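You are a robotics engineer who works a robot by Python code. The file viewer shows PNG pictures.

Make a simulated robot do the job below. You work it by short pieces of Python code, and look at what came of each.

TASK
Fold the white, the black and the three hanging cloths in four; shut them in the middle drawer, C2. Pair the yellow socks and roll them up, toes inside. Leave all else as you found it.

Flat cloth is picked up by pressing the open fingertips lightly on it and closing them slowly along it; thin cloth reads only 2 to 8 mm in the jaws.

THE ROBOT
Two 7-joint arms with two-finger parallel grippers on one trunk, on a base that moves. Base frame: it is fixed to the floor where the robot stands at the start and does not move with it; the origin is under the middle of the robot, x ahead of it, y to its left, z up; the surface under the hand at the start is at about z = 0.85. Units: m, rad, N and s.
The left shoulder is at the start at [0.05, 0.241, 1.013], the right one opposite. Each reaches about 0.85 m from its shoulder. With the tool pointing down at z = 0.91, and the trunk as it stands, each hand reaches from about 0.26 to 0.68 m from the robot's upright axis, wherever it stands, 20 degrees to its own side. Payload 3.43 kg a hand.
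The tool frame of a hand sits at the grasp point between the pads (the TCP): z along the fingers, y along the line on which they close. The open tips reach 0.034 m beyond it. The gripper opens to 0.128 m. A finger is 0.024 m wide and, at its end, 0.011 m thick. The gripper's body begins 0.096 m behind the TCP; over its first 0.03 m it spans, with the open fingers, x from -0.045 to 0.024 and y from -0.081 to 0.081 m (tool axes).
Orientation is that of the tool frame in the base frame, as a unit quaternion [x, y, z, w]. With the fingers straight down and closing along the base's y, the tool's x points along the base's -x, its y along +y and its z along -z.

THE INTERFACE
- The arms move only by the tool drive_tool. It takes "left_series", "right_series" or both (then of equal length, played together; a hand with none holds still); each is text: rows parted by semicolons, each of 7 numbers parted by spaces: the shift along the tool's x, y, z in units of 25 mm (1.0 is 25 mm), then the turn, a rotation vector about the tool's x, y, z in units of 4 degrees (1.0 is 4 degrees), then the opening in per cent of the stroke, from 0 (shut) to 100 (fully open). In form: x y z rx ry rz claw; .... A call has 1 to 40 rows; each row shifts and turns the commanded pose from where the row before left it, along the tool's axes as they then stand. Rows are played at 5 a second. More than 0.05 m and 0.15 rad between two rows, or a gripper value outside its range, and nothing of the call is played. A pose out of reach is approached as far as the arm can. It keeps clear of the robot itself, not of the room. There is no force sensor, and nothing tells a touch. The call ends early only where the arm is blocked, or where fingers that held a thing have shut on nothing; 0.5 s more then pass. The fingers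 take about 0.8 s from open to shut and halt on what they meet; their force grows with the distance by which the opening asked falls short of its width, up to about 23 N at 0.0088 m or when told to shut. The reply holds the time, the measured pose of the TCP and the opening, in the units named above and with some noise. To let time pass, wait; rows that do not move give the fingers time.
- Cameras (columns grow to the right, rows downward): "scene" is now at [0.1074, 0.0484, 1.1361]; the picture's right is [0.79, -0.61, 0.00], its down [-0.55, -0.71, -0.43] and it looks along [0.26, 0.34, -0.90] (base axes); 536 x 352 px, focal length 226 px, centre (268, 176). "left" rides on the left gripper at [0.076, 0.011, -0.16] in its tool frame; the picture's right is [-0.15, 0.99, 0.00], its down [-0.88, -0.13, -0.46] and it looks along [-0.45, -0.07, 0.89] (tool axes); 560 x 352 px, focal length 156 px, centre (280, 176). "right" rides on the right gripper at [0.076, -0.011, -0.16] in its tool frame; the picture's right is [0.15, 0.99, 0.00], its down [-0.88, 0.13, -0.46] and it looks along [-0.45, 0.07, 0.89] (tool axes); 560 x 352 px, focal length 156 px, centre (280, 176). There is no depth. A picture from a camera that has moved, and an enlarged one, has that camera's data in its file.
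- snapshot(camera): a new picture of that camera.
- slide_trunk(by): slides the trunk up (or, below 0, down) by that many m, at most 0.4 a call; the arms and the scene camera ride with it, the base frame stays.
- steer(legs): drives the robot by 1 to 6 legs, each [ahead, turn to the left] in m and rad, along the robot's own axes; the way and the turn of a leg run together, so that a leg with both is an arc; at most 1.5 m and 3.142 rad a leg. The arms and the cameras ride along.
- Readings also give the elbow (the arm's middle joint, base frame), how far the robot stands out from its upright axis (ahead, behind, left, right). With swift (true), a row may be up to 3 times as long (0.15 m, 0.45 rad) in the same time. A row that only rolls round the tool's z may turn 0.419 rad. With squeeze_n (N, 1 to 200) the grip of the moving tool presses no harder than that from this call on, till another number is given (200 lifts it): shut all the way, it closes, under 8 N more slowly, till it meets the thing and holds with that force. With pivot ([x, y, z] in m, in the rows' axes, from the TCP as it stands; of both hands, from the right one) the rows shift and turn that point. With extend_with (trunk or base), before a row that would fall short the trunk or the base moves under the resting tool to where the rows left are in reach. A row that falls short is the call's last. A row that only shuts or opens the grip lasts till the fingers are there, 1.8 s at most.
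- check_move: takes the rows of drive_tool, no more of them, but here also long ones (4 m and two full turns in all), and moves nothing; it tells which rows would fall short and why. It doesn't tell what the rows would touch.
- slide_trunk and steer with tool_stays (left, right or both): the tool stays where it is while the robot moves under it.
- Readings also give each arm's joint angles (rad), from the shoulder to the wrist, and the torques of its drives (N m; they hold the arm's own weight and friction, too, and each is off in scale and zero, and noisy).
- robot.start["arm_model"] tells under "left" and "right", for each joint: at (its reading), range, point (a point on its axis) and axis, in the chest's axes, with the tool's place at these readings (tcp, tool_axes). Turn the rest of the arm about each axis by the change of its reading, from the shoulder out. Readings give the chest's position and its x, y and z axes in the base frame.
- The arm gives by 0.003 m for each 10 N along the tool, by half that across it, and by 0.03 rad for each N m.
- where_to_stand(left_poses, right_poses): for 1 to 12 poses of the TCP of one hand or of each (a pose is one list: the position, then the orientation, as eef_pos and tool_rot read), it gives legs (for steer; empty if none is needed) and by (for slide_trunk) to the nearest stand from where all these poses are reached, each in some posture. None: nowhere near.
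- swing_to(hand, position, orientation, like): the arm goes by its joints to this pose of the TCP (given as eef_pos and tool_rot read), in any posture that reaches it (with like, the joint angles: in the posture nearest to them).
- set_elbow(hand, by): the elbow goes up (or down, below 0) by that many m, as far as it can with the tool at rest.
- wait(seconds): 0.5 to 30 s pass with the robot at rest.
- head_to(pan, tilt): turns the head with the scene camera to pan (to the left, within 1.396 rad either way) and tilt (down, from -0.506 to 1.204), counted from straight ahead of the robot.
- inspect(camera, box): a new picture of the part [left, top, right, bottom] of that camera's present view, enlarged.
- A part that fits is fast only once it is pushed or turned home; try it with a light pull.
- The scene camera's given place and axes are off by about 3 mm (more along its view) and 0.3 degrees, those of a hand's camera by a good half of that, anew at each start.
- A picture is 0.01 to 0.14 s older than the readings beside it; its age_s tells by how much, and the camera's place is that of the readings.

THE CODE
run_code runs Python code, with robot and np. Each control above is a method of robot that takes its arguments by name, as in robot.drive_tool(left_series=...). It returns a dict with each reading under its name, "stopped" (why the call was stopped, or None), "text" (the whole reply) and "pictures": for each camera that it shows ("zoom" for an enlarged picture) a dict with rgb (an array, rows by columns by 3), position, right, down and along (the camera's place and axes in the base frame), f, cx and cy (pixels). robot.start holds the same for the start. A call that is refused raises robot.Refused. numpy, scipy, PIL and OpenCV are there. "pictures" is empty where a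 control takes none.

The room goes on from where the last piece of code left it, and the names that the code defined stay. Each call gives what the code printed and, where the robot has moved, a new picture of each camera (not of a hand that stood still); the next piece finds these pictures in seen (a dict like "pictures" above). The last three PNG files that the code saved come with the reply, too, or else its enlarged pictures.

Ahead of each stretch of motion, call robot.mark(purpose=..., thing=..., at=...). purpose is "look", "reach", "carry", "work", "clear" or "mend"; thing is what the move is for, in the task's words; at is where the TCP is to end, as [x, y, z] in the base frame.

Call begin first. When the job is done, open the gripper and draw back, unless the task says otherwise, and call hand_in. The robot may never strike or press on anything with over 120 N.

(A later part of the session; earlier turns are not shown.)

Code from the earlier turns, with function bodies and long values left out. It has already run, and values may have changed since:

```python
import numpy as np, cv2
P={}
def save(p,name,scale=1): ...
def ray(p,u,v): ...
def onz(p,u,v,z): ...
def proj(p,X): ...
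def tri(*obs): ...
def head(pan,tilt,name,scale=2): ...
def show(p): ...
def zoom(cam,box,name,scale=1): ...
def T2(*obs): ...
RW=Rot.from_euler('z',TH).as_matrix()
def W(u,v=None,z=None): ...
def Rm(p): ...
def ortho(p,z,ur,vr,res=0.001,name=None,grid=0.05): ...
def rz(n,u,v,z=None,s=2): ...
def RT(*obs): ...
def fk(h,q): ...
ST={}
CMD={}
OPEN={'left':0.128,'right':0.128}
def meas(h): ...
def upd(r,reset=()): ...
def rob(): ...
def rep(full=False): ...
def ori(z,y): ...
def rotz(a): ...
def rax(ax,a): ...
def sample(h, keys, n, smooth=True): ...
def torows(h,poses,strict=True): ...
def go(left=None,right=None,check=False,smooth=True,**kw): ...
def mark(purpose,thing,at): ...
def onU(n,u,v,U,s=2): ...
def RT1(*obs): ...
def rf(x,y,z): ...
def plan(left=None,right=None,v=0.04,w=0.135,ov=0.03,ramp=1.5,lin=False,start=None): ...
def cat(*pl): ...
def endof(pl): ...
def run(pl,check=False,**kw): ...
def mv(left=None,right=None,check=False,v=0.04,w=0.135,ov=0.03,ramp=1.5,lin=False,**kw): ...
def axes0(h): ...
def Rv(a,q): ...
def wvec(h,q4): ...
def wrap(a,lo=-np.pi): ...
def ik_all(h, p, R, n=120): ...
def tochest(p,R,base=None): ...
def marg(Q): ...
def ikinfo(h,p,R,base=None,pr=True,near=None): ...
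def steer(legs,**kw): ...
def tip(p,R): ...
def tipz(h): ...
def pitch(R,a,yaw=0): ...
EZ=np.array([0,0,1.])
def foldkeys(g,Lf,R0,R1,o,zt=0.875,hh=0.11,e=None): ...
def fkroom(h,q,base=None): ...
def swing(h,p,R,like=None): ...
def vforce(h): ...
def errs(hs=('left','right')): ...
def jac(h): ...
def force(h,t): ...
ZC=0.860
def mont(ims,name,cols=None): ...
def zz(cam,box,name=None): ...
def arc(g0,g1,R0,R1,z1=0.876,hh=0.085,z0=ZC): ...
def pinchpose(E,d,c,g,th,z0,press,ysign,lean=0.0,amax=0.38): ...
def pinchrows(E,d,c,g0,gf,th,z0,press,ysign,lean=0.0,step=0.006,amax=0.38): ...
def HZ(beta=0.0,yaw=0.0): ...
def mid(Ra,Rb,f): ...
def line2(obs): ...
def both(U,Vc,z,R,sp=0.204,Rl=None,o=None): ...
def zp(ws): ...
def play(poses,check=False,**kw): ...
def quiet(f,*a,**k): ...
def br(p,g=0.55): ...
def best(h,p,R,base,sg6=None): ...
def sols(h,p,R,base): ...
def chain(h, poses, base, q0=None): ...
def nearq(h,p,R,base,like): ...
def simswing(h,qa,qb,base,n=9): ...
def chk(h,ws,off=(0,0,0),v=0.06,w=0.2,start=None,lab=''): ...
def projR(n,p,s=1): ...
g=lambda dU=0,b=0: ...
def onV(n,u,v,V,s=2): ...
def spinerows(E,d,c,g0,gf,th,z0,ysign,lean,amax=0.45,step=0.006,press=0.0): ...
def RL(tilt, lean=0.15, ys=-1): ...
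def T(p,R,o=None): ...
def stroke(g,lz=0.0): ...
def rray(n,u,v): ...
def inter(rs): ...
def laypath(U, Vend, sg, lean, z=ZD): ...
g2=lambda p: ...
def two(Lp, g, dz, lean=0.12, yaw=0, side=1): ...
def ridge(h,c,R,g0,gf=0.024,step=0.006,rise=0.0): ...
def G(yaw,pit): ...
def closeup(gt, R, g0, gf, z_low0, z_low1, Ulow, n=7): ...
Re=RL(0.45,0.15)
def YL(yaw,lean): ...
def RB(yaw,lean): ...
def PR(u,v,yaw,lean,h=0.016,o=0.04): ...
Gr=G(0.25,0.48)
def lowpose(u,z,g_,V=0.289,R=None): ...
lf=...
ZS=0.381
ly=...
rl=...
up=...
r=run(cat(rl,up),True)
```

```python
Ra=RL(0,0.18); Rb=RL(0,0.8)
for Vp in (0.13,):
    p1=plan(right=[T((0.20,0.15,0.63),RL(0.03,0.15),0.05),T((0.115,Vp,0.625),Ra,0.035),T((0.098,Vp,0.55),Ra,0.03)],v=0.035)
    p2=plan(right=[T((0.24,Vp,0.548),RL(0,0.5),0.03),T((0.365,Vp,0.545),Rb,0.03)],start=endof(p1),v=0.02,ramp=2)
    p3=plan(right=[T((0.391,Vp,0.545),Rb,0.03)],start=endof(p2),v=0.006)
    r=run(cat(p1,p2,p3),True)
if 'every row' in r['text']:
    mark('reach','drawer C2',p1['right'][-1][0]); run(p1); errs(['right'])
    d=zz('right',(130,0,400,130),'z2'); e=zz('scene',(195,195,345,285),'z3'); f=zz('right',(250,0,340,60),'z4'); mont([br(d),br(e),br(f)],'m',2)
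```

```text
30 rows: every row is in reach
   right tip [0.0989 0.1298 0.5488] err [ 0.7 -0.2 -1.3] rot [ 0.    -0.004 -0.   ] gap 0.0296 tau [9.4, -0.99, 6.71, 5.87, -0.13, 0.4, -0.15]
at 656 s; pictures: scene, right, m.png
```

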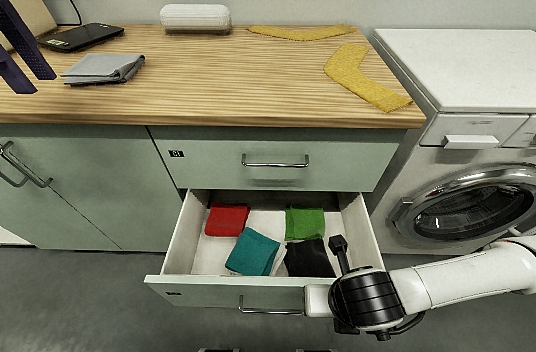

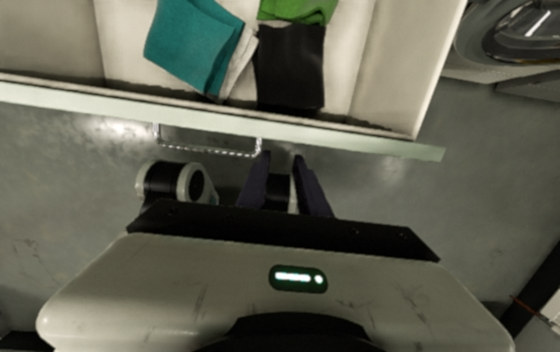

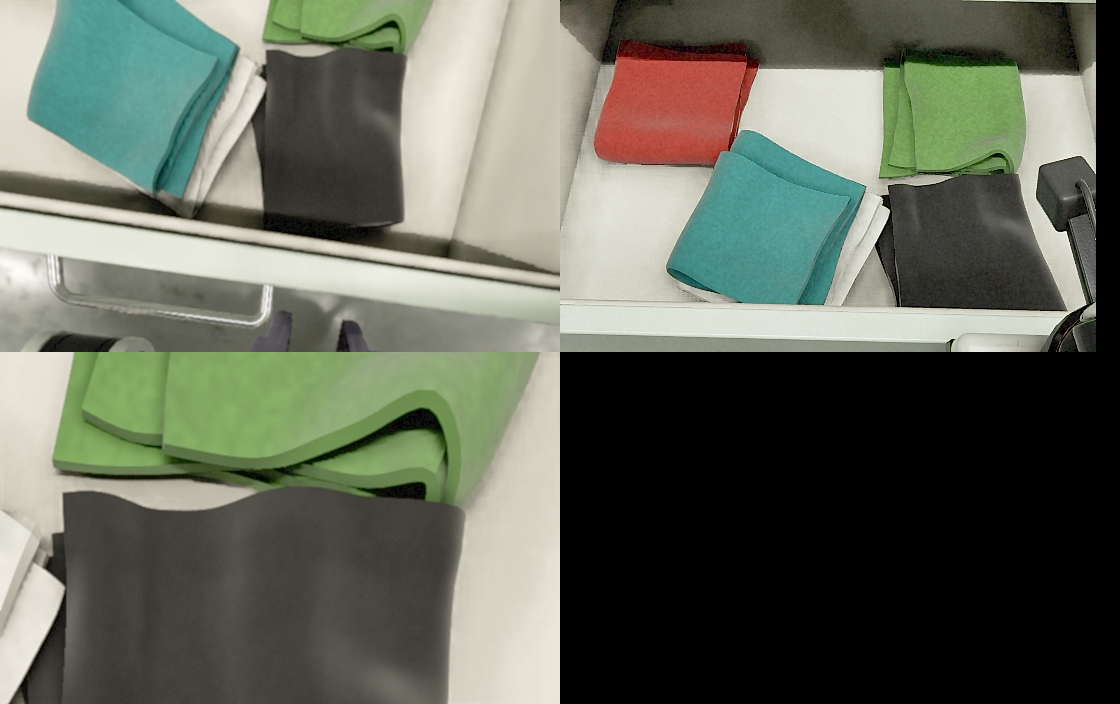

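```python
mark('work','drawer C2: push shut',(0.367,0.13,0.569))
run(cat(p2,p3)); errs(['right'])
a=zz('scene',(150,150,400,300),'z1'); save(a,'z1',2)
```

```text
right tip [0.3883 0.1298 0.545 ] err [-2.6 -0.2  0.1] rot [ 0.001  0.004 -0.002] gap 0.0292 tau [15.89, 0.27, 10.01, -1.12, -1.21, 0.98, -0.15]
at 660 s; pictures: scene, right, z1.png
```

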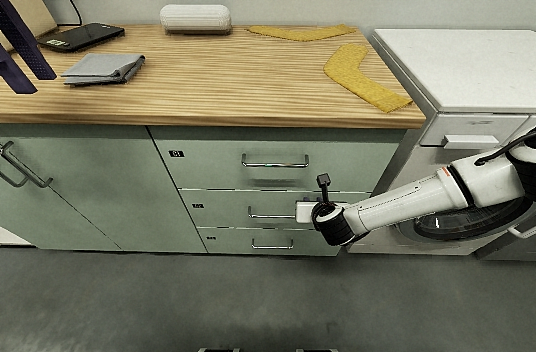

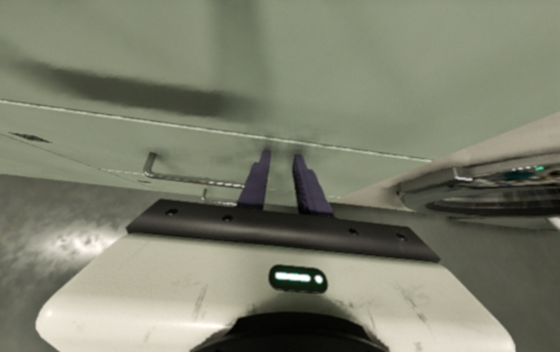

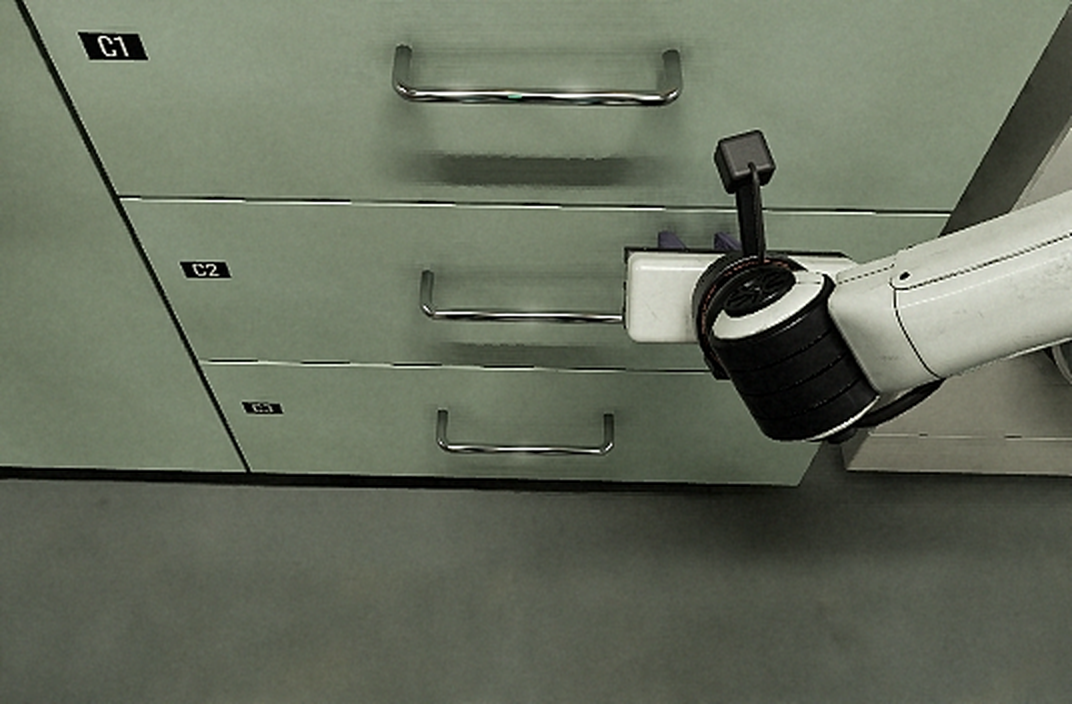

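```python
pl=plan(right=[T((0.33,0.12,0.575),RL(0,0.7),0.035),T((0.25,0.06,0.74),RL(0,0.3),0.05),T((0.22,-0.04,0.88),RL(0,0.12),0.06)],v=0.045)
r=run(pl,True)
if 'every row' in r['text']:
    mark('clear','drawer C2',(0.22,-0.04,0.91)); run(pl)
    mark('reach','yellow socks',(0.85,0.15,0.9))
    r=robot.slide_trunk(by=0.17); upd(r,('left','right'))
    head(-0.05,0.7,'s'); rep()
    zoom('scene',(230,75,400,190),'z1'); ortho('z1',ZC+0.004,(0.35,1.0),(-0.12,0.48),0.0007,'o1')
```

```text
12 rows: every row is in reach
t 665.7 stopped None robot(U,V,hd) [-0.1738  0.2509  0.024 ] chest z 1.1557 out [0.53, 0.28, 0.53, 0.58]
  left p [0.281  0.5989 1.1722] err mm [0. 0. 0.] rot err [0. 0. 0.] gap 0.0316 elbow [0.026 0.715 1.303]
     q [2.332, 0.843, -1.915, 1.372, 2.012, -1.909, -1.075] tau [9.75, -5.57, 5.73, -2.69, 0.04, -0.07, -0.08]
  right p [ 0.2162 -0.0399  1.0829] err mm [0. 0. 0.] rot err [0. 0. 0.] gap 0.0604 elbow [-0.011 -0.26   1.262]
     q [2.426, 1.129, -2.009, 2.049, -1.206, 1.648, 0.888] tau [9.43, -8.94, 9.54, -2.16, 0.0, 0.13, -0.2]
at 667 s; pictures: scene, right, left, s.png, z1.png, o1.png
```

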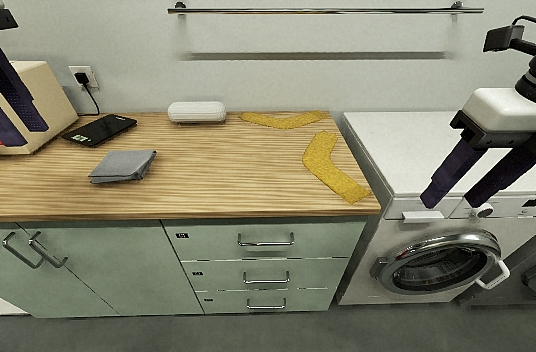

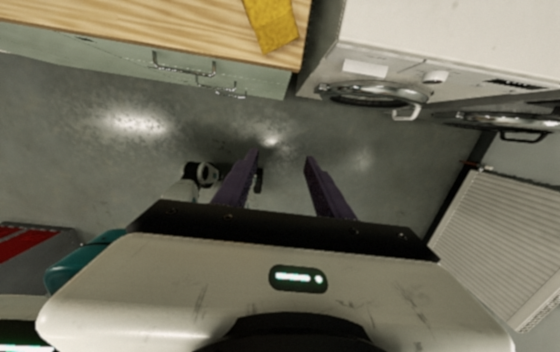

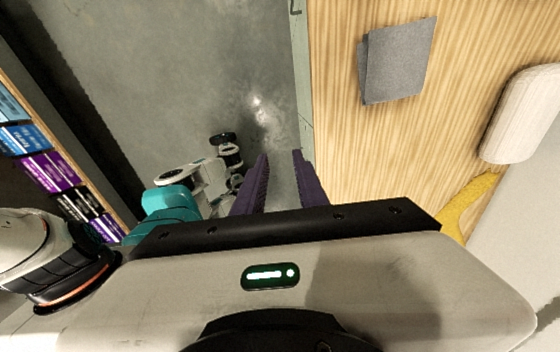

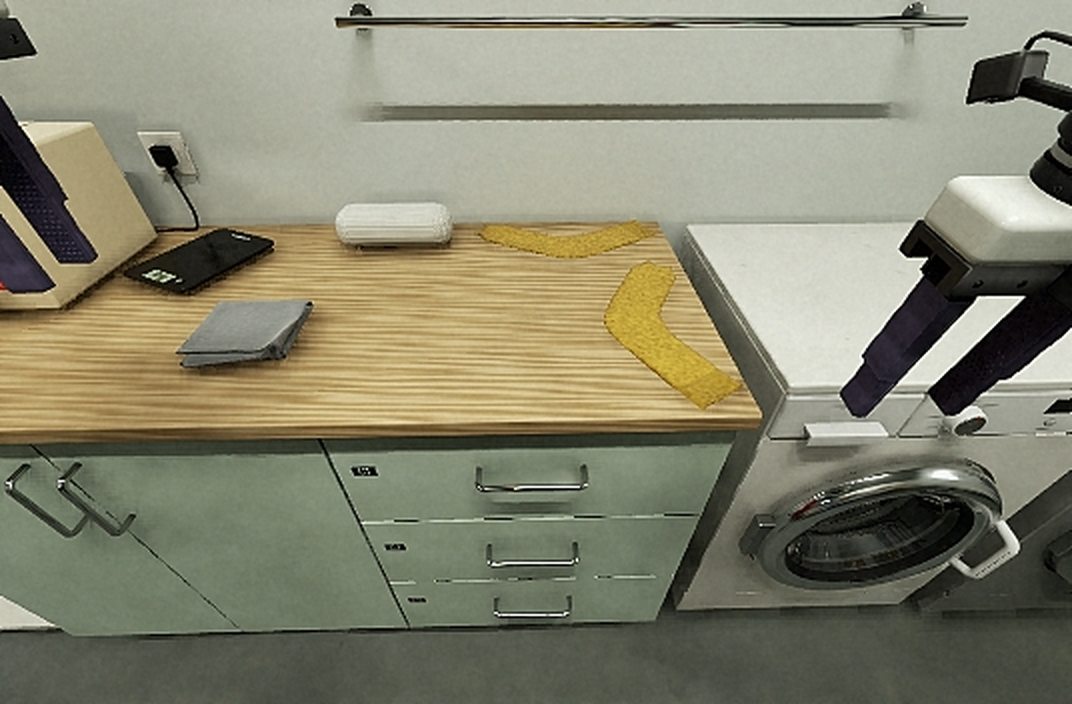

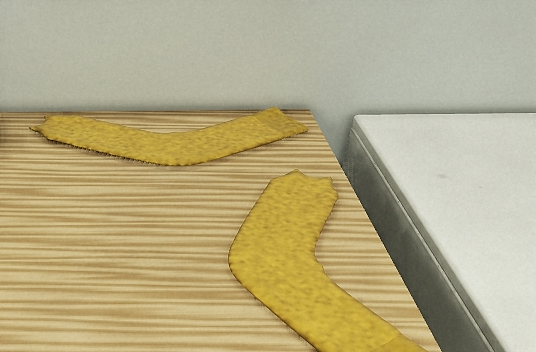

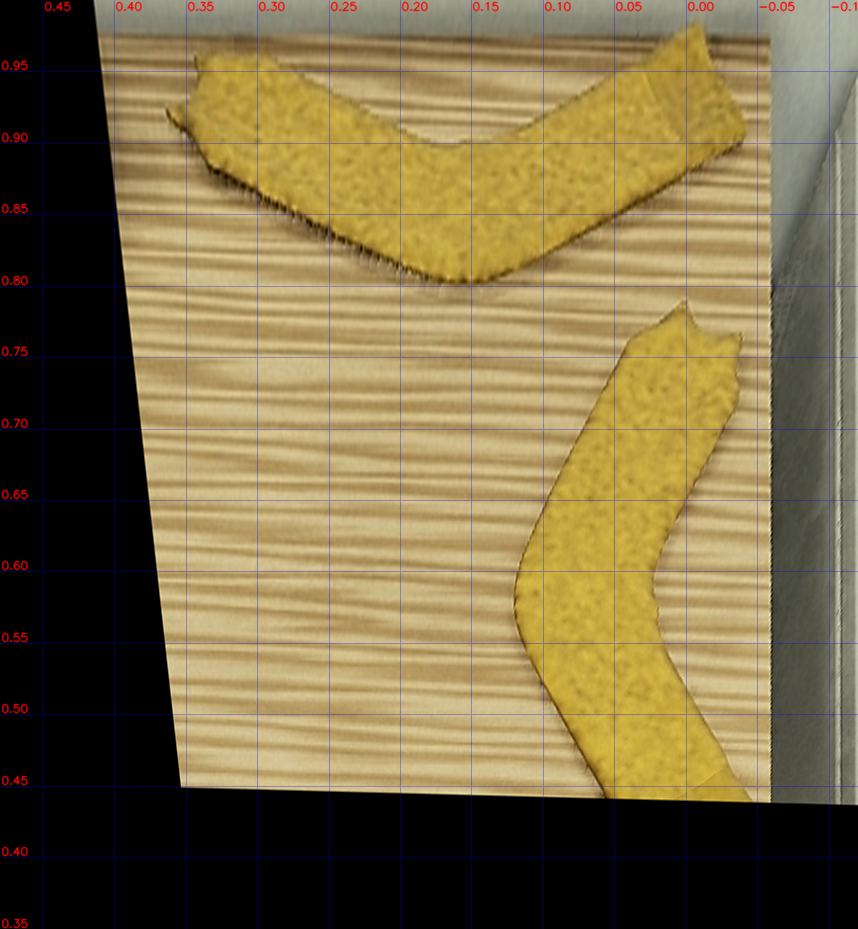

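```python
U_,V_,hd_=rob(); tg=np.array((0.083,0.02)); dv=tg-[U_,V_]; a_=np.arctan2(dv[1],dv[0])
steer([[0,a_-hd_],[np.linalg.norm(dv),0],[0,-a_]]); head(0.1,0.75,'s'); rep()
a=zz('scene',(265,175,345,235),'z1'); save(a,'z1',1)
```

```text
[]
t 673.1 stopped None robot(U,V,hd) [0.0793 0.0213 0.015 ] chest z 1.1558 out [0.53, 0.28, 0.53, 0.58]
  left p [0.5421 0.3656 1.1731] err mm [0. 0. 0.] rot err [0. 0. 0.] gap 0.0316 elbow [0.289 0.485 1.302]
     q [2.328, 0.841, -1.909, 1.372, 2.009, -1.911, -1.07] tau [9.05, -5.33, 5.35, -2.43, -0.15, -0.09, -0.02]
  right p [ 0.4723 -0.2721  1.0832] err mm [0. 0. 0.] rot err [0. 0. 0.] gap 0.0604 elbow [ 0.244 -0.49   1.262]
     q [2.423, 1.131, -2.005, 2.046, -1.204, 1.649, 0.883] tau [9.46, -7.87, 9.04, -1.51, -0.07, -0.03, -0.09]
at 674 s; pictures: scene, right, left, s.png, z1.png
```

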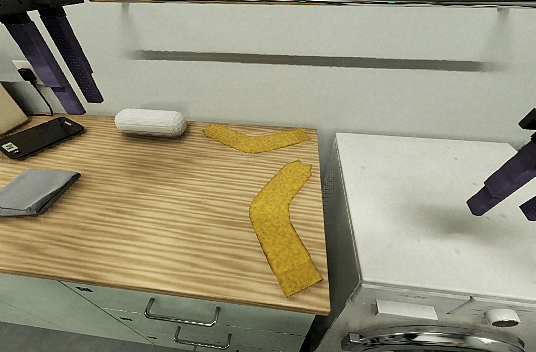

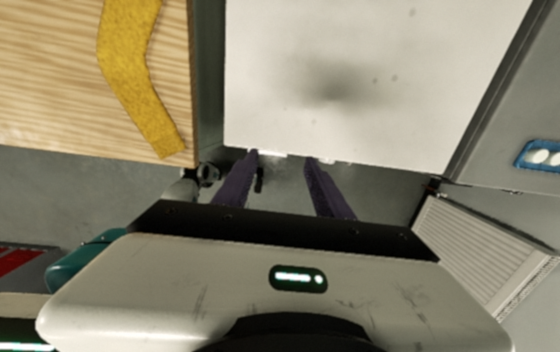

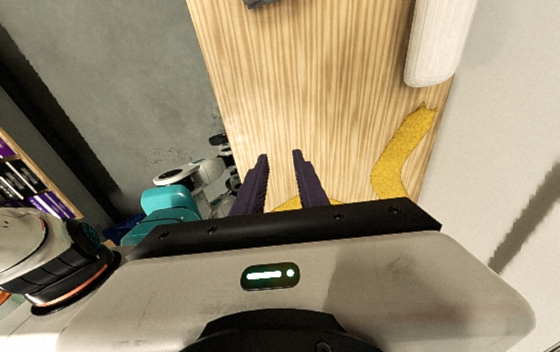

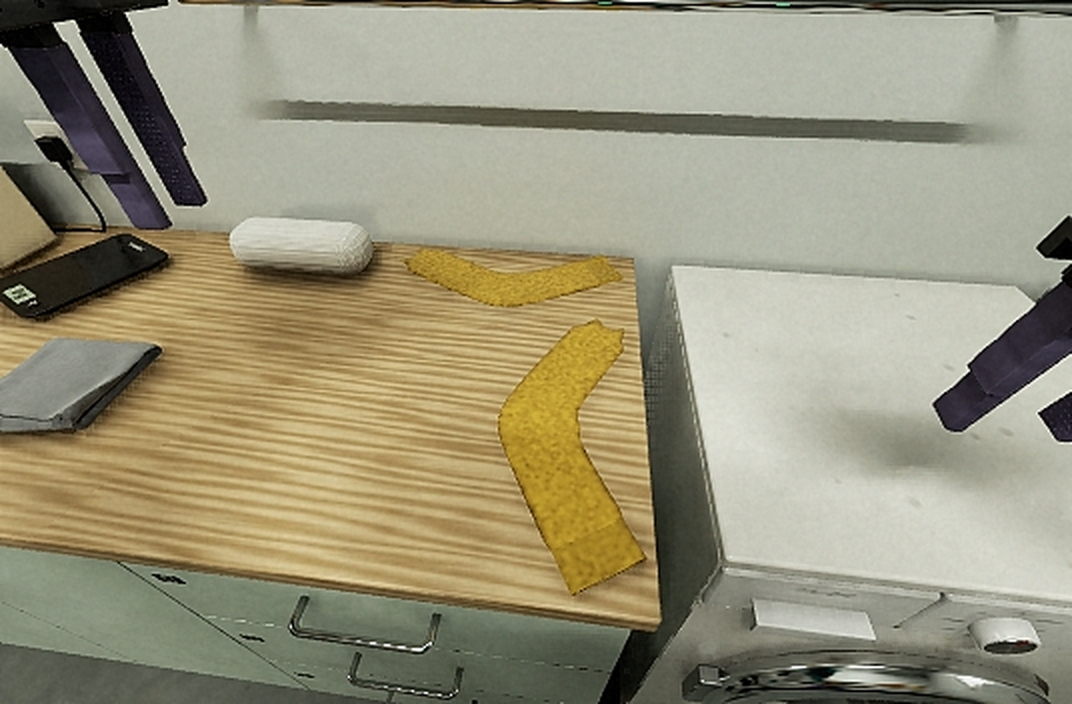

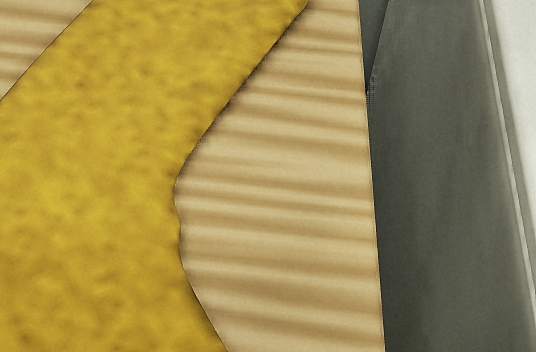

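```python
import time
rep()
```

```text
t 673.1 stopped None robot(U,V,hd) [0.0793 0.0213 0.015 ] chest z 1.1558 out [0.53, 0.28, 0.53, 0.58]
  left p [0.5421 0.3656 1.1731] err mm [0. 0. 0.] rot err [0. 0. 0.] gap 0.0316 elbow [0.289 0.485 1.302]
     q [2.328, 0.841, -1.909, 1.372, 2.009, -1.911, -1.07] tau [9.05, -5.33, 5.35, -2.43, -0.15, -0.09, -0.02]
  right p [ 0.4723 -0.2721  1.0832] err mm [0. 0. 0.] rot err [0. 0. 0.] gap 0.0604 elbow [ 0.244 -0.49   1.262]
     q [2.423, 1.131, -2.005, 2.046, -1.204, 1.649, 0.883] tau [9.46, -7.87, 9.04, -1.51, -0.07, -0.03, -0.09]
at 674 s; pictures: none, as the robot has not moved
```

```python
p=robot.snapshot(camera='scene')['pictures']['scene']; P['s0']=p; save(p,'s0',2)
```

```text
at 674 s; pictures: s0.png
```

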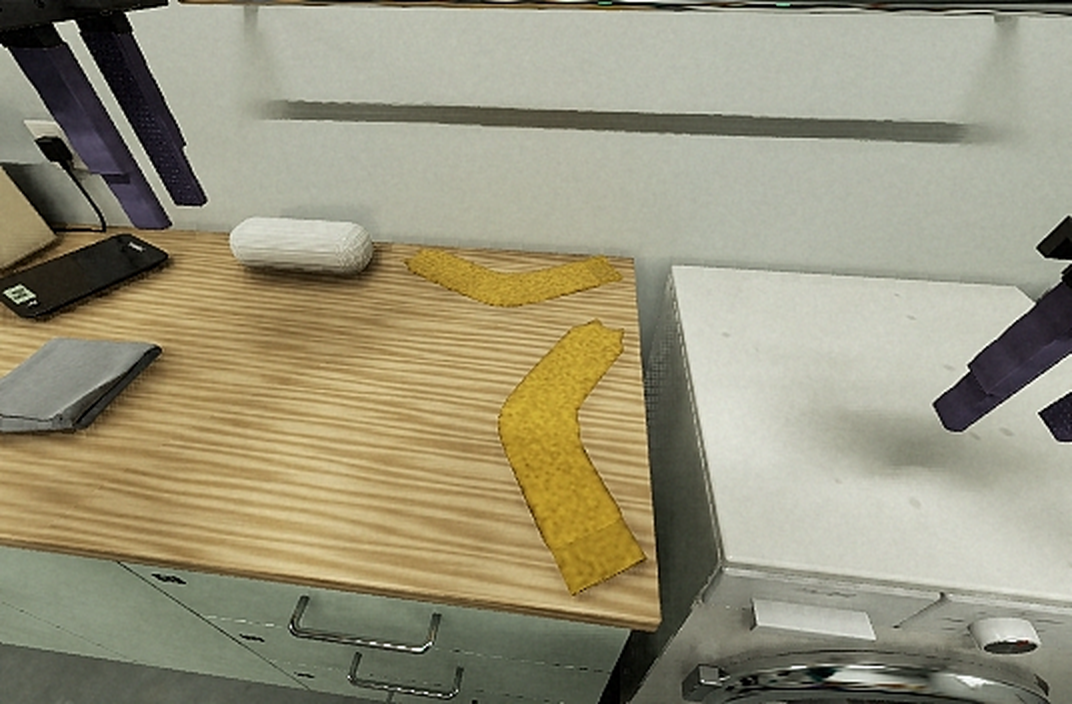

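```python
p=zz('scene',[180,100,350,320],'sz'); print(p['rgb'].shape)
im=ortho('sz',ZC,(0.35,1.0),(-0.12,0.5),0.0008,'o1')
p=zz('scene',[190,110,330,190],'sz2'); save(p,'sz2',1)
```

```text
(352, 536, 3)
at 674 s; pictures: o1.png, sz2.png
```

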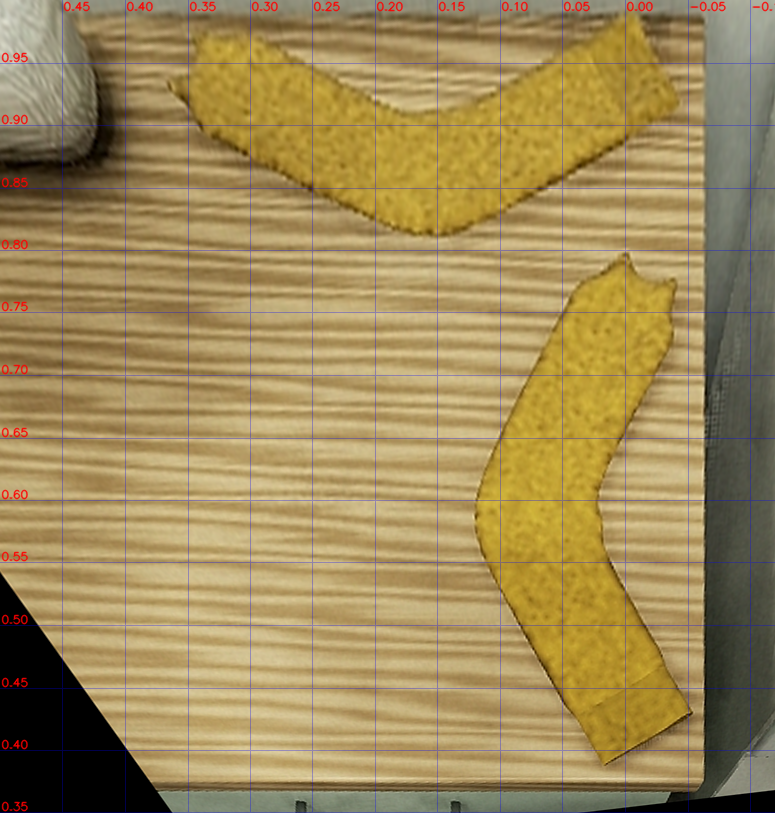

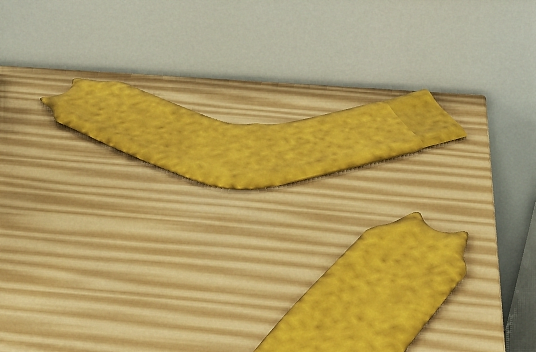

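```python
a=zz('scene',[0,0,180,120],'fa'); save(a,'fa',2)
b=robot.snapshot(camera='right')['pictures']['right']; P['r0']=b; save(b,'r0',2)
b=robot.snapshot(camera='left')['pictures']['left']; P['l0']=b; save(b,'l0',2)
```

```text
at 674 s; pictures: fa.png, r0.png, l0.png
```

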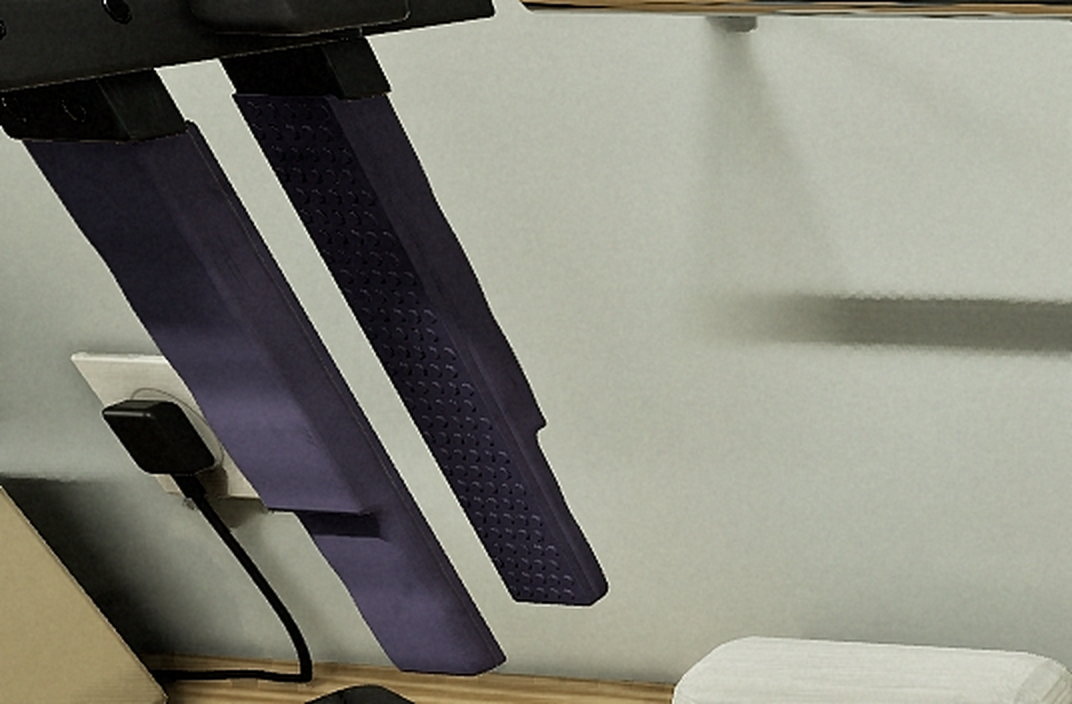

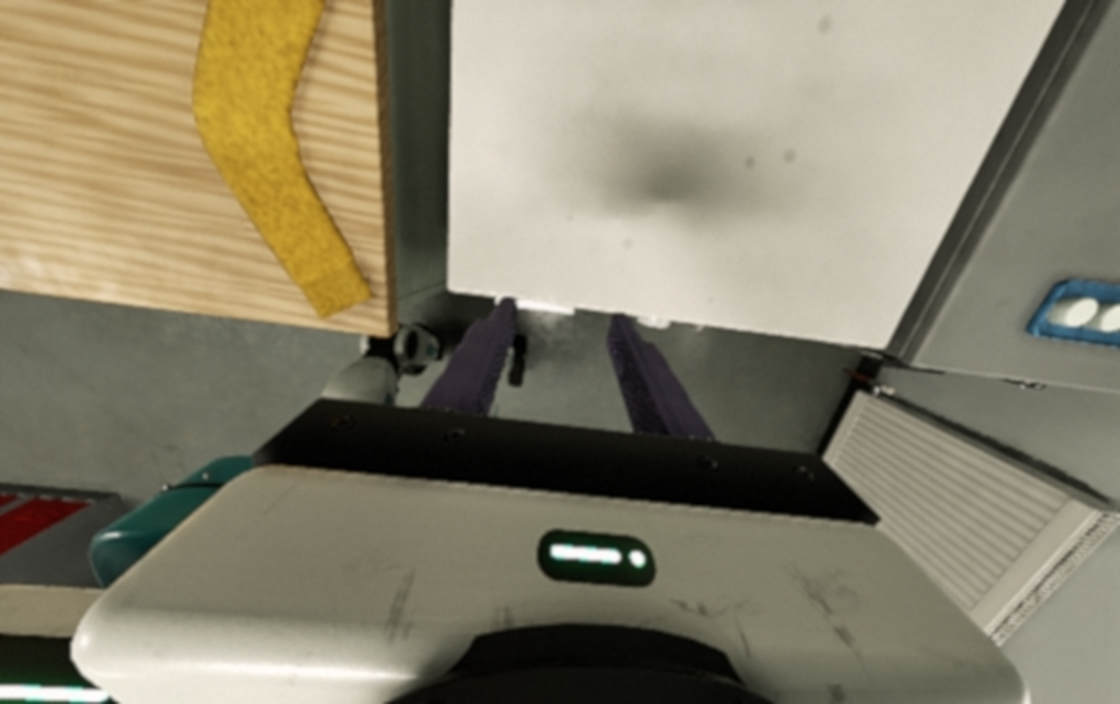

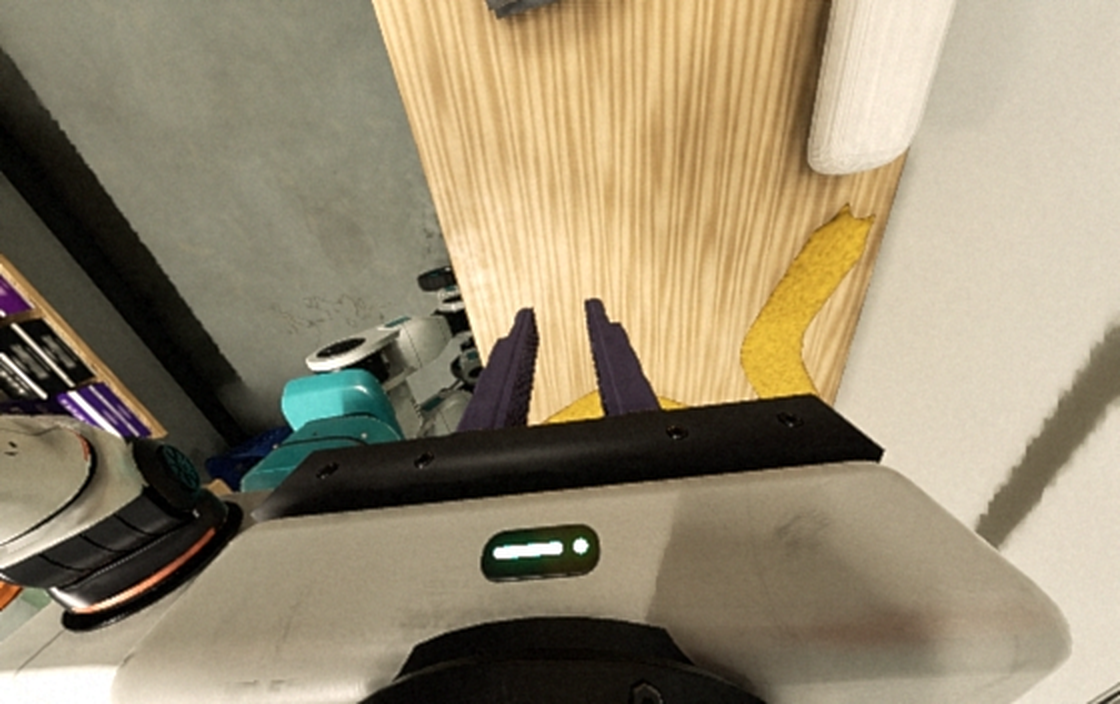

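```python
def ray(n,u,v,s=2):
    q=P[n]; d=q['along']+q['right']*(u/s-q['cx'])/q['f']+q['down']*(v/s-q['cy'])/q['f']
    return Rm(q['position']),RW.T@d
pl_,Rl_=meas('left')
def ontool(n,u,v,ax,val,s=2,h='left'):
    p,R=meas(h); o,d=ray(n,u,v,s); o=R.T@(o-p); d=R.T@d
    t=(val-o[ax])/d[ax]; return np.round(o+t*d,4)
print(Rl_)
for uv in [(607,585),(595,604),(540,432),(546,425),(470,275),(388,97),(340,98)]:
    print(uv,ontool('fa',*uv,0,-0.012))
for uv in [(515,600),(235,96),(595,604),(340,98)]:
    print('pad',uv,ontool('fa',*uv,1,0.0158),ontool('fa',*uv,1,-0.0158))
a=zz('left',[210,130,350,220],'lz'); save(a,'lz',2)
```

```text
[[ 0.004   1.     -0.0052]
 [ 1.     -0.004   0.0037]
 [ 0.0036 -0.0052 -1.    ]]
(607, 585) [-0.012   0.0273  0.0333]
(595, 604) [-0.012   0.0201  0.0358]
(540, 432) [-0.012   0.0306 -0.0082]
(546, 425) [-0.012   0.0336 -0.0091]
(470, 275) [-0.012   0.0332 -0.0455]
(388, 97) [-0.012   0.035  -0.0824]
(340, 98) [-0.012   0.0221 -0.0839]
pad (515, 600) [0.0085 0.0158 0.0339] [-0.025  -0.0158  0.0176]
pad (235, 96) [ 0.0079  0.0158 -0.0847] [-0.0256 -0.0158 -0.0894]
pad (595, 604) [-0.0162  0.0158  0.0336] [-0.0473 -0.0158  0.0173]
pad (340, 98) [-0.0181  0.0158 -0.0848] [-0.049  -0.0158 -0.0896]
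at 674 s; pictures: lz.png
```

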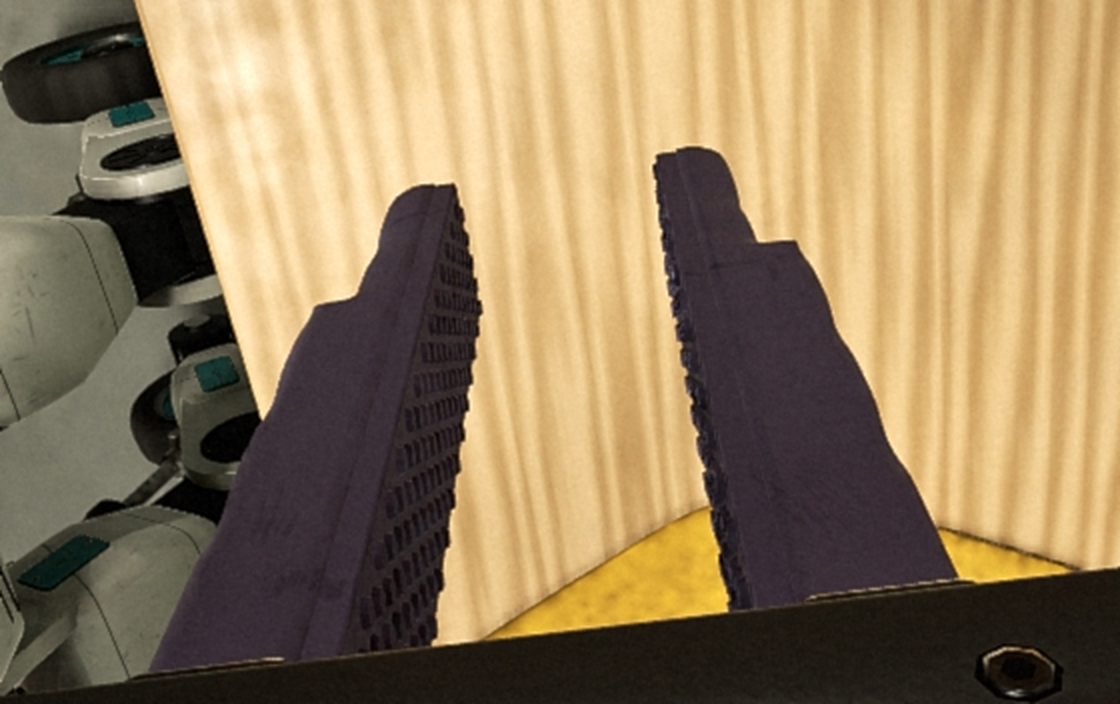

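```python
def az(a,p=0): return np.array([np.cos(a)*np.cos(p),np.sin(a)*np.cos(p),-np.sin(p)])
D=np.radians
print('scene cam',Rm(P['s0']['position']))
base=(*rob(),ST['chest position'][2])
# left: B heel
for ln in (0.55,0.62,0.7):
    p,R,o=PR(0.842,0.155,0,ln,h=0.001,o=0.06); print(ln,best('left',p,R,base))
chk('left',[(PR(0.842,0.155,0,0.65,h=0.05)[:2]),(PR(0.842,0.155,0,0.65,h=0.001)[:2]),(PR(0.7,0.16,0,0.5,h=0.001)[:2]),(PR(0.475,0.245,-0.35,0.1,h=0.001)[:2])],lab='drag')
# right: A cuff
EA=np.array([0.41,-0.018]); dA=az(D(28))[:2]
for ys in(1,-1):
    p,R,g=pinchpose(EA,dA,0.038,0.055,0.003,ZC,0.001,ys); print(ys,'cam',np.round(R[:,0],2),best('right',p,R,base))
# left: both cuffs
for E,a in (((0.518,0.042),98),((0.55,0.06),108),((0.50,0.07),90)):
  for ys in(1,-1):
    p,R,g=pinchpose(E,az(D(a))[:2],0.04,0.05,0.006,ZC,0.001,ys); print(E,ys,'cam',np.round(R[:,0],2),best('left',p,R,base))
    if ys==1: chk('left',[(p+[0,0,0.08],R),(p,R)],lab='   cuffs')
```

```text
scene cam [0.2339 0.0323 1.3065]
0.55 d=0.59 m=0.54 n=104 q=[ 1.5  0.1 -1.5  0.7  1.2 -1.   0.6] el=[ 0.36  0.26 -0.03]
0.62 d=0.57 m=0.61 n=99 q=[ 1.4  0.2 -1.6  0.8  1.1 -1.   0.8] el=[ 0.36  0.28 -0.04]
0.7 d=0.56 m=0.67 n=97 q=[ 1.4  0.3 -1.6  1.   0.9 -1.   0.9] el=[ 0.35  0.3  -0.05]
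drag 16 every row is in reach 
1 cam [-0.47  0.88  0.  ] d=0.34 m=0.71 n=78 q=[ 1.8  0.4 -1.9  2.1 -1.5  1.3 -0.3] el=[ 0.34 -0.33  0.05]
-1 cam [ 0.47 -0.88  0.  ] d=0.34 m=0.71 n=78 q=[ 1.8  0.4 -1.9  2.1  1.6 -1.3 -0.3] el=[ 0.34 -0.33  0.05]
(0.518, 0.042) 1 cam [-0.99 -0.14  0.  ] d=0.46 m=0.59 n=68 q=[ 1.8  0.2 -1.9  1.6  1.8 -1.4  1.5] el=[0.35 0.28 0.05]
   cuffs 11 every row is in reach 
(0.518, 0.042) -1 cam [0.99 0.14 0.  ] d=0.46 m=0.59 n=68 q=[ 1.8  0.2 -1.9  1.6  1.8 -1.4 -1.7] el=[0.35 0.28 0.05]
(0.55, 0.06) 1 cam [-0.95 -0.31 -0.  ] d=0.48 m=0.60 n=66 q=[ 1.8  0.2 -1.9  1.5  1.8 -1.4  1.5] el=[0.35 0.28 0.05]
   cuffs 11 every row is in reach 
(0.55, 0.06) -1 cam [0.95 0.31 0.  ] d=0.48 m=0.60 n=66 q=[ 1.8  0.2 -1.9  1.5  1.8 -1.4 -1.6] el=[0.35 0.28 0.05]
(0.5, 0.07) 1 cam [-1.  0.  0.] d=0.43 m=0.64 n=66 q=[ 1.8  0.3 -1.9  1.7  1.7 -1.4  1.4] el=[0.35 0.31 0.06]
   cuffs 10 every row is in reach 
(0.5, 0.07) -1 cam [ 1. -0.  0.] d=0.43 m=0.64 n=66 q=[ 1.8  0.3 -1.9  1.7  1.7 -1.4 -1.8] el=[0.35 0.31 0.06]
at 674 s; pictures: scene
```

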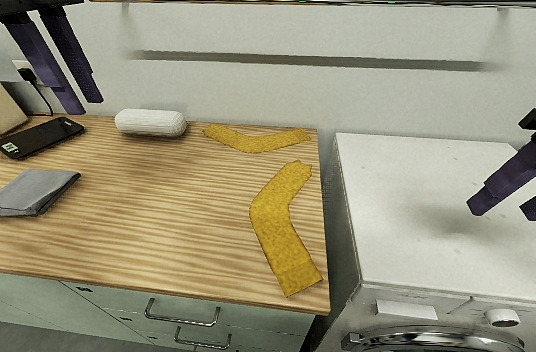

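```python
cA=0.038; g0=0.052
pA,RA,_=pinchpose(EA,dA,cA,g0,0.003,ZC,0.001,-1)
Lw=[T((0.66,0.25,1.03),RB(-0.6,0.35),0.06),PR(0.80,0.165,-0.1,0.6,h=0.06,o=0.06),PR(0.842,0.155,0,0.65,h=0.02,o=0.06)]
Rw=[(pA+[0.02,-0.10,0.13],mid(CMD['right'][1],RA,0.55),g0),(pA+[0,-0.01,0.05],RA,g0),(pA+[0,0,0.012],RA,g0)]
pl=plan(Lw,Rw); r=run(pl,True)
if 'every' in r['text']:
    mark('reach','yellow socks',pA); run(pl); errs()
    a=zz('right',[180,90,380,220],'a1'); b=zz('left',[180,90,380,220],'a2'); mont([a['rgb'],b['rgb']],'m',2)
```

```text
16 rows: every row is in reach
   left tip [0.842  0.1553 0.8867] err [ 0.   0.3 -0.5] rot [-0.005  0.001  0.005] gap 0.0604 tau [15.22, 0.01, 4.17, -3.18, -0.68, 0.54, -0.04]
   right tip [ 0.4209 -0.0118  0.8729] err [0.2 0.7 0.2] rot [-0.003 -0.     0.006] gap 0.0514 tau [12.52, 1.17, 7.53, -0.36, -0.1, 0.1, -0.15]
at 678 s; pictures: scene, right, left, m.png
```

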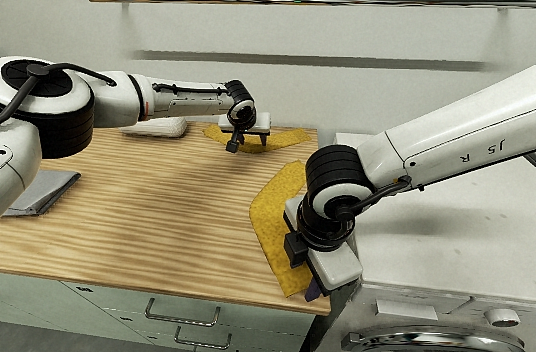

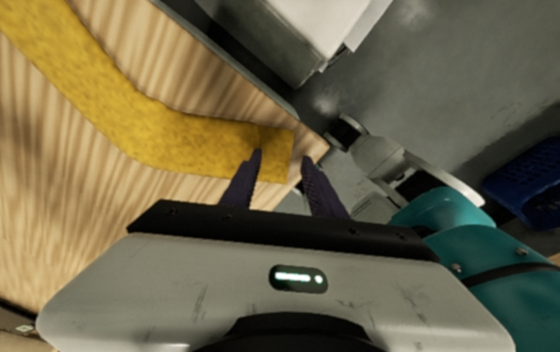

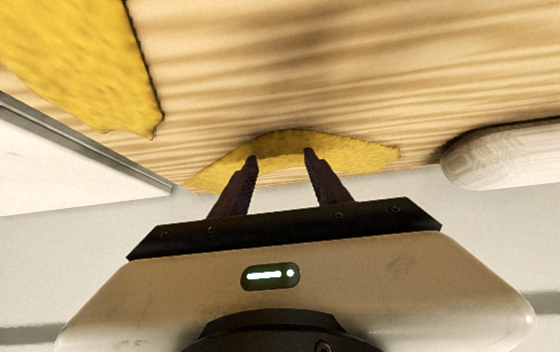

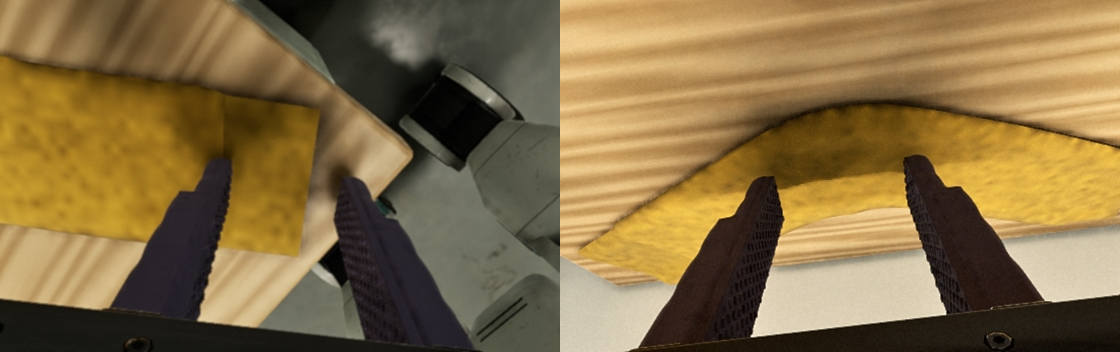

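```python
print(np.round([rz('a1',319,110,ZC+.003,1),rz('a1',301,257,ZC+.003,1)],4))
mv(left=[PR(0.842,0.155,0,0.65,h=0.002,o=0.06)],right=[(pA,RA,g0)],v=0.008); errs()
a=zz('right',[220,120,360,210],'a1'); b=zz('left',[210,110,350,200],'a2'); mont([a['rgb'],b['rgb']],'m',2)
```

```text
Traceback (most recent call last):
  File "code253", line 1, in <module>
    print(np.round([rz('a1',319,110,ZC+.003,1),rz('a1',301,257,ZC+.003,1)],4))
                    ~~^^^^^^^^^^^^^^^^^^^^^^^^
  File "code11", line 29, in rz
    def rz(n,u,v,z=None,s=2): return Rm(onz(P[n],u/s,v/s,ZC if z is None else z))
                                        ~~~^^^^^^^^^^^^^^^^^^^^^^^^^^^^^^^^^^^^^
  File "code2", line 15, in onz
    o,d=ray(p,u,v); return o+d*(z-o[2])/d[2]
        ~~~^^^^^^^
  File "code250", line 2, in ray
    q=P[n]; d=q['along']+q['right']*(u/s-q['cx'])/q['f']+q['down']*(v/s-q['cy'])/q['f']
      ~^^^
TypeError: unhashable type: 'dict'
at 678 s; pictures: none, as the robot has not moved
```

```python
def ray(p,u,v):
    d=p['along']+p['right']*(u-p['cx'])/p['f']+p['down']*(v-p['cy'])/p['f']
    return np.array(p['position'],float),d/np.linalg.norm(d)
del ontool
print(np.round([rz('a1',319,110,ZC+.003,1),rz('a1',301,257,ZC+.003,1)],4))
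mv(left=[PR(0.842,0.155,0,0.65,h=0.002,o=0.06)],right=[(pA,RA,g0)],v=0.008); errs()
a=zz('right',[220,120,360,210],'a1'); b=zz('left',[210,110,350,200],'a2'); mont([a['rgb'],b['rgb']],'m',2)
```

```text
[[ 0.4302 -0.0536  0.863 ]
 [ 0.3883  0.0137  0.863 ]]
   left tip [0.842  0.1558 0.8698] err [-0.   0.7  0.5] rot [-0.001 -0.003  0.004] gap 0.0604 tau [14.01, -0.31, 4.09, -2.73, -0.37, 0.43, -0.02]
   right tip [ 0.4209 -0.0118  0.8615] err [0.2 0.7 0.8] rot [-0.003 -0.     0.006] gap 0.0514 tau [11.32, 0.57, 6.48, -0.28, -0.03, 0.1, -0.12]
at 680 s; pictures: scene, right, left, m.png
```

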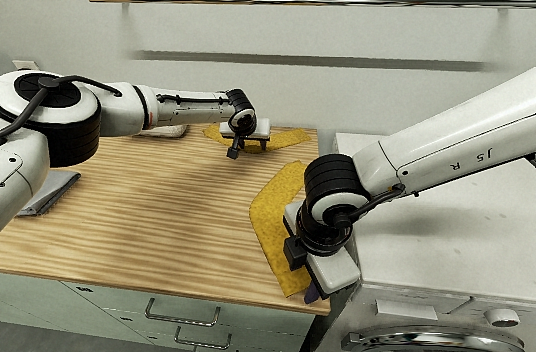

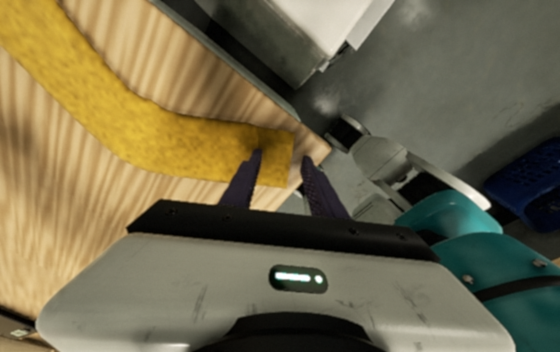

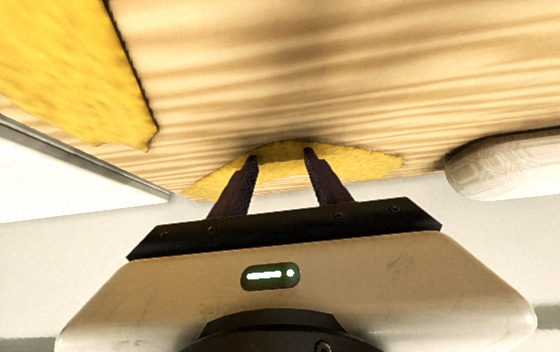

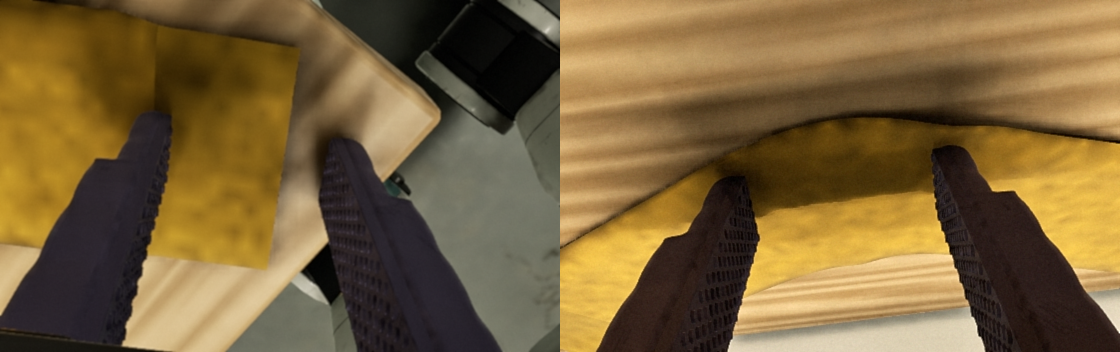

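```python
def RC(a,lam,ys=-1,tilt=0.0):
    d=az(a); R=ori(-EZ*np.cos(lam)+d*np.sin(lam),ys*(d*np.cos(lam)+EZ*np.sin(lam)))
    return rax(d,tilt)@R
mark('work','yellow socks',pA)
run({'right':pinchrows(EA,dA,cA,g0,0.010,0.003,ZC,0.001,-1)}); errs(['right'])
a=zz('right',[220,120,360,210],'a1'); save(a,'m',2)
```

```text
right tip [ 0.4387 -0.0023  0.862 ] err [-0.4  0.2  0.8] rot [-0.     0.003 -0.   ] gap 0.004 tau [11.27, 0.81, 6.67, -0.9, -0.31, 0.16, -0.1]
at 682 s; pictures: scene, right, m.png
```

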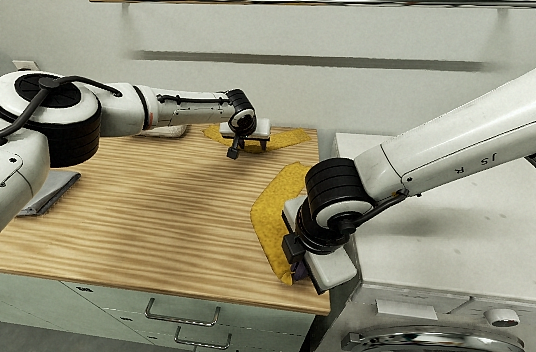

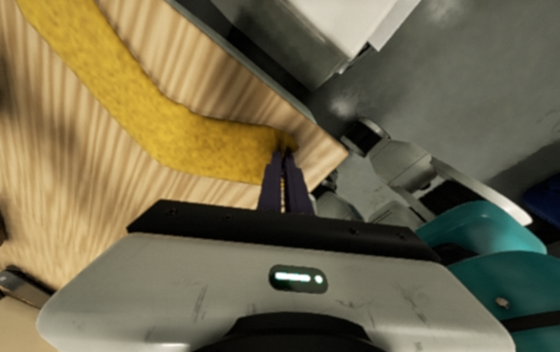

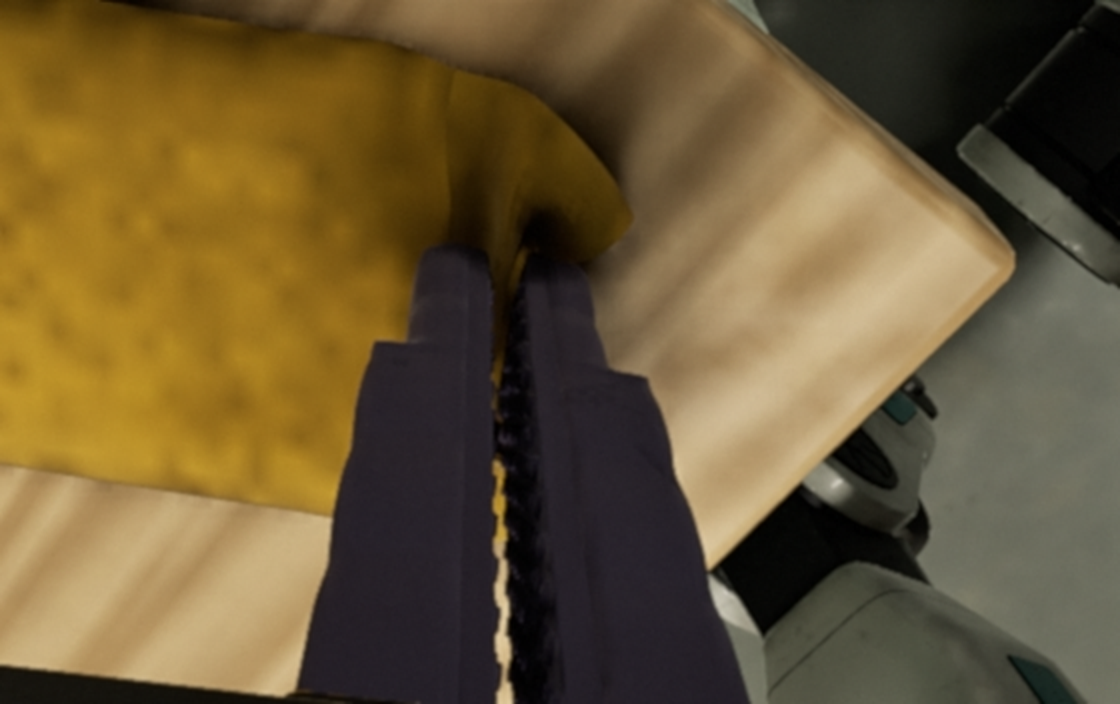

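```python
OPEN['right']=0.0
Rw=[T((0.455,0.0,0.94),RC(D(28),0.05),0),T((0.51,-0.005,1.10),RC(D(35),0.45),0),T((0.55,-0.02,1.255),RC(D(45),0.95),0)]
pl=plan(None,Rw); r=run(pl,True)
if 'every' in r['text']:
    mark('carry','yellow socks',Rw[-1][0]); run(pl); rep()
```

```text
12 rows: every row is in reach
t 685.1 stopped None robot(U,V,hd) [0.0793 0.0213 0.015 ] chest z 1.1557 out [0.77, 0.28, 0.35, 0.52]
  left p [0.8216 0.1557 0.8966] err mm [0.1 0.7 0.3] rot err [-0.002 -0.003  0.002] gap 0.0604 elbow [0.435 0.305 1.178]
     q [1.677, 0.169, -2.133, 0.906, 1.466, -0.742, 0.932] tau [12.88, 0.15, 3.72, -2.5, -0.14, 0.12, -0.02]
  right p [ 0.5299 -0.0384  1.2745] err mm [-0.5  1.2 -0.3] rot err [-0.001 -0.001 -0.002] gap 0.0038 elbow [ 0.276 -0.437  1.327]
     q [2.484, 0.852, -1.733, 1.986, -1.218, 0.944, 2.07] tau [9.06, -5.42, 8.43, -3.62, -0.47, -1.19, -0.11]
at 685 s; pictures: scene, right
```

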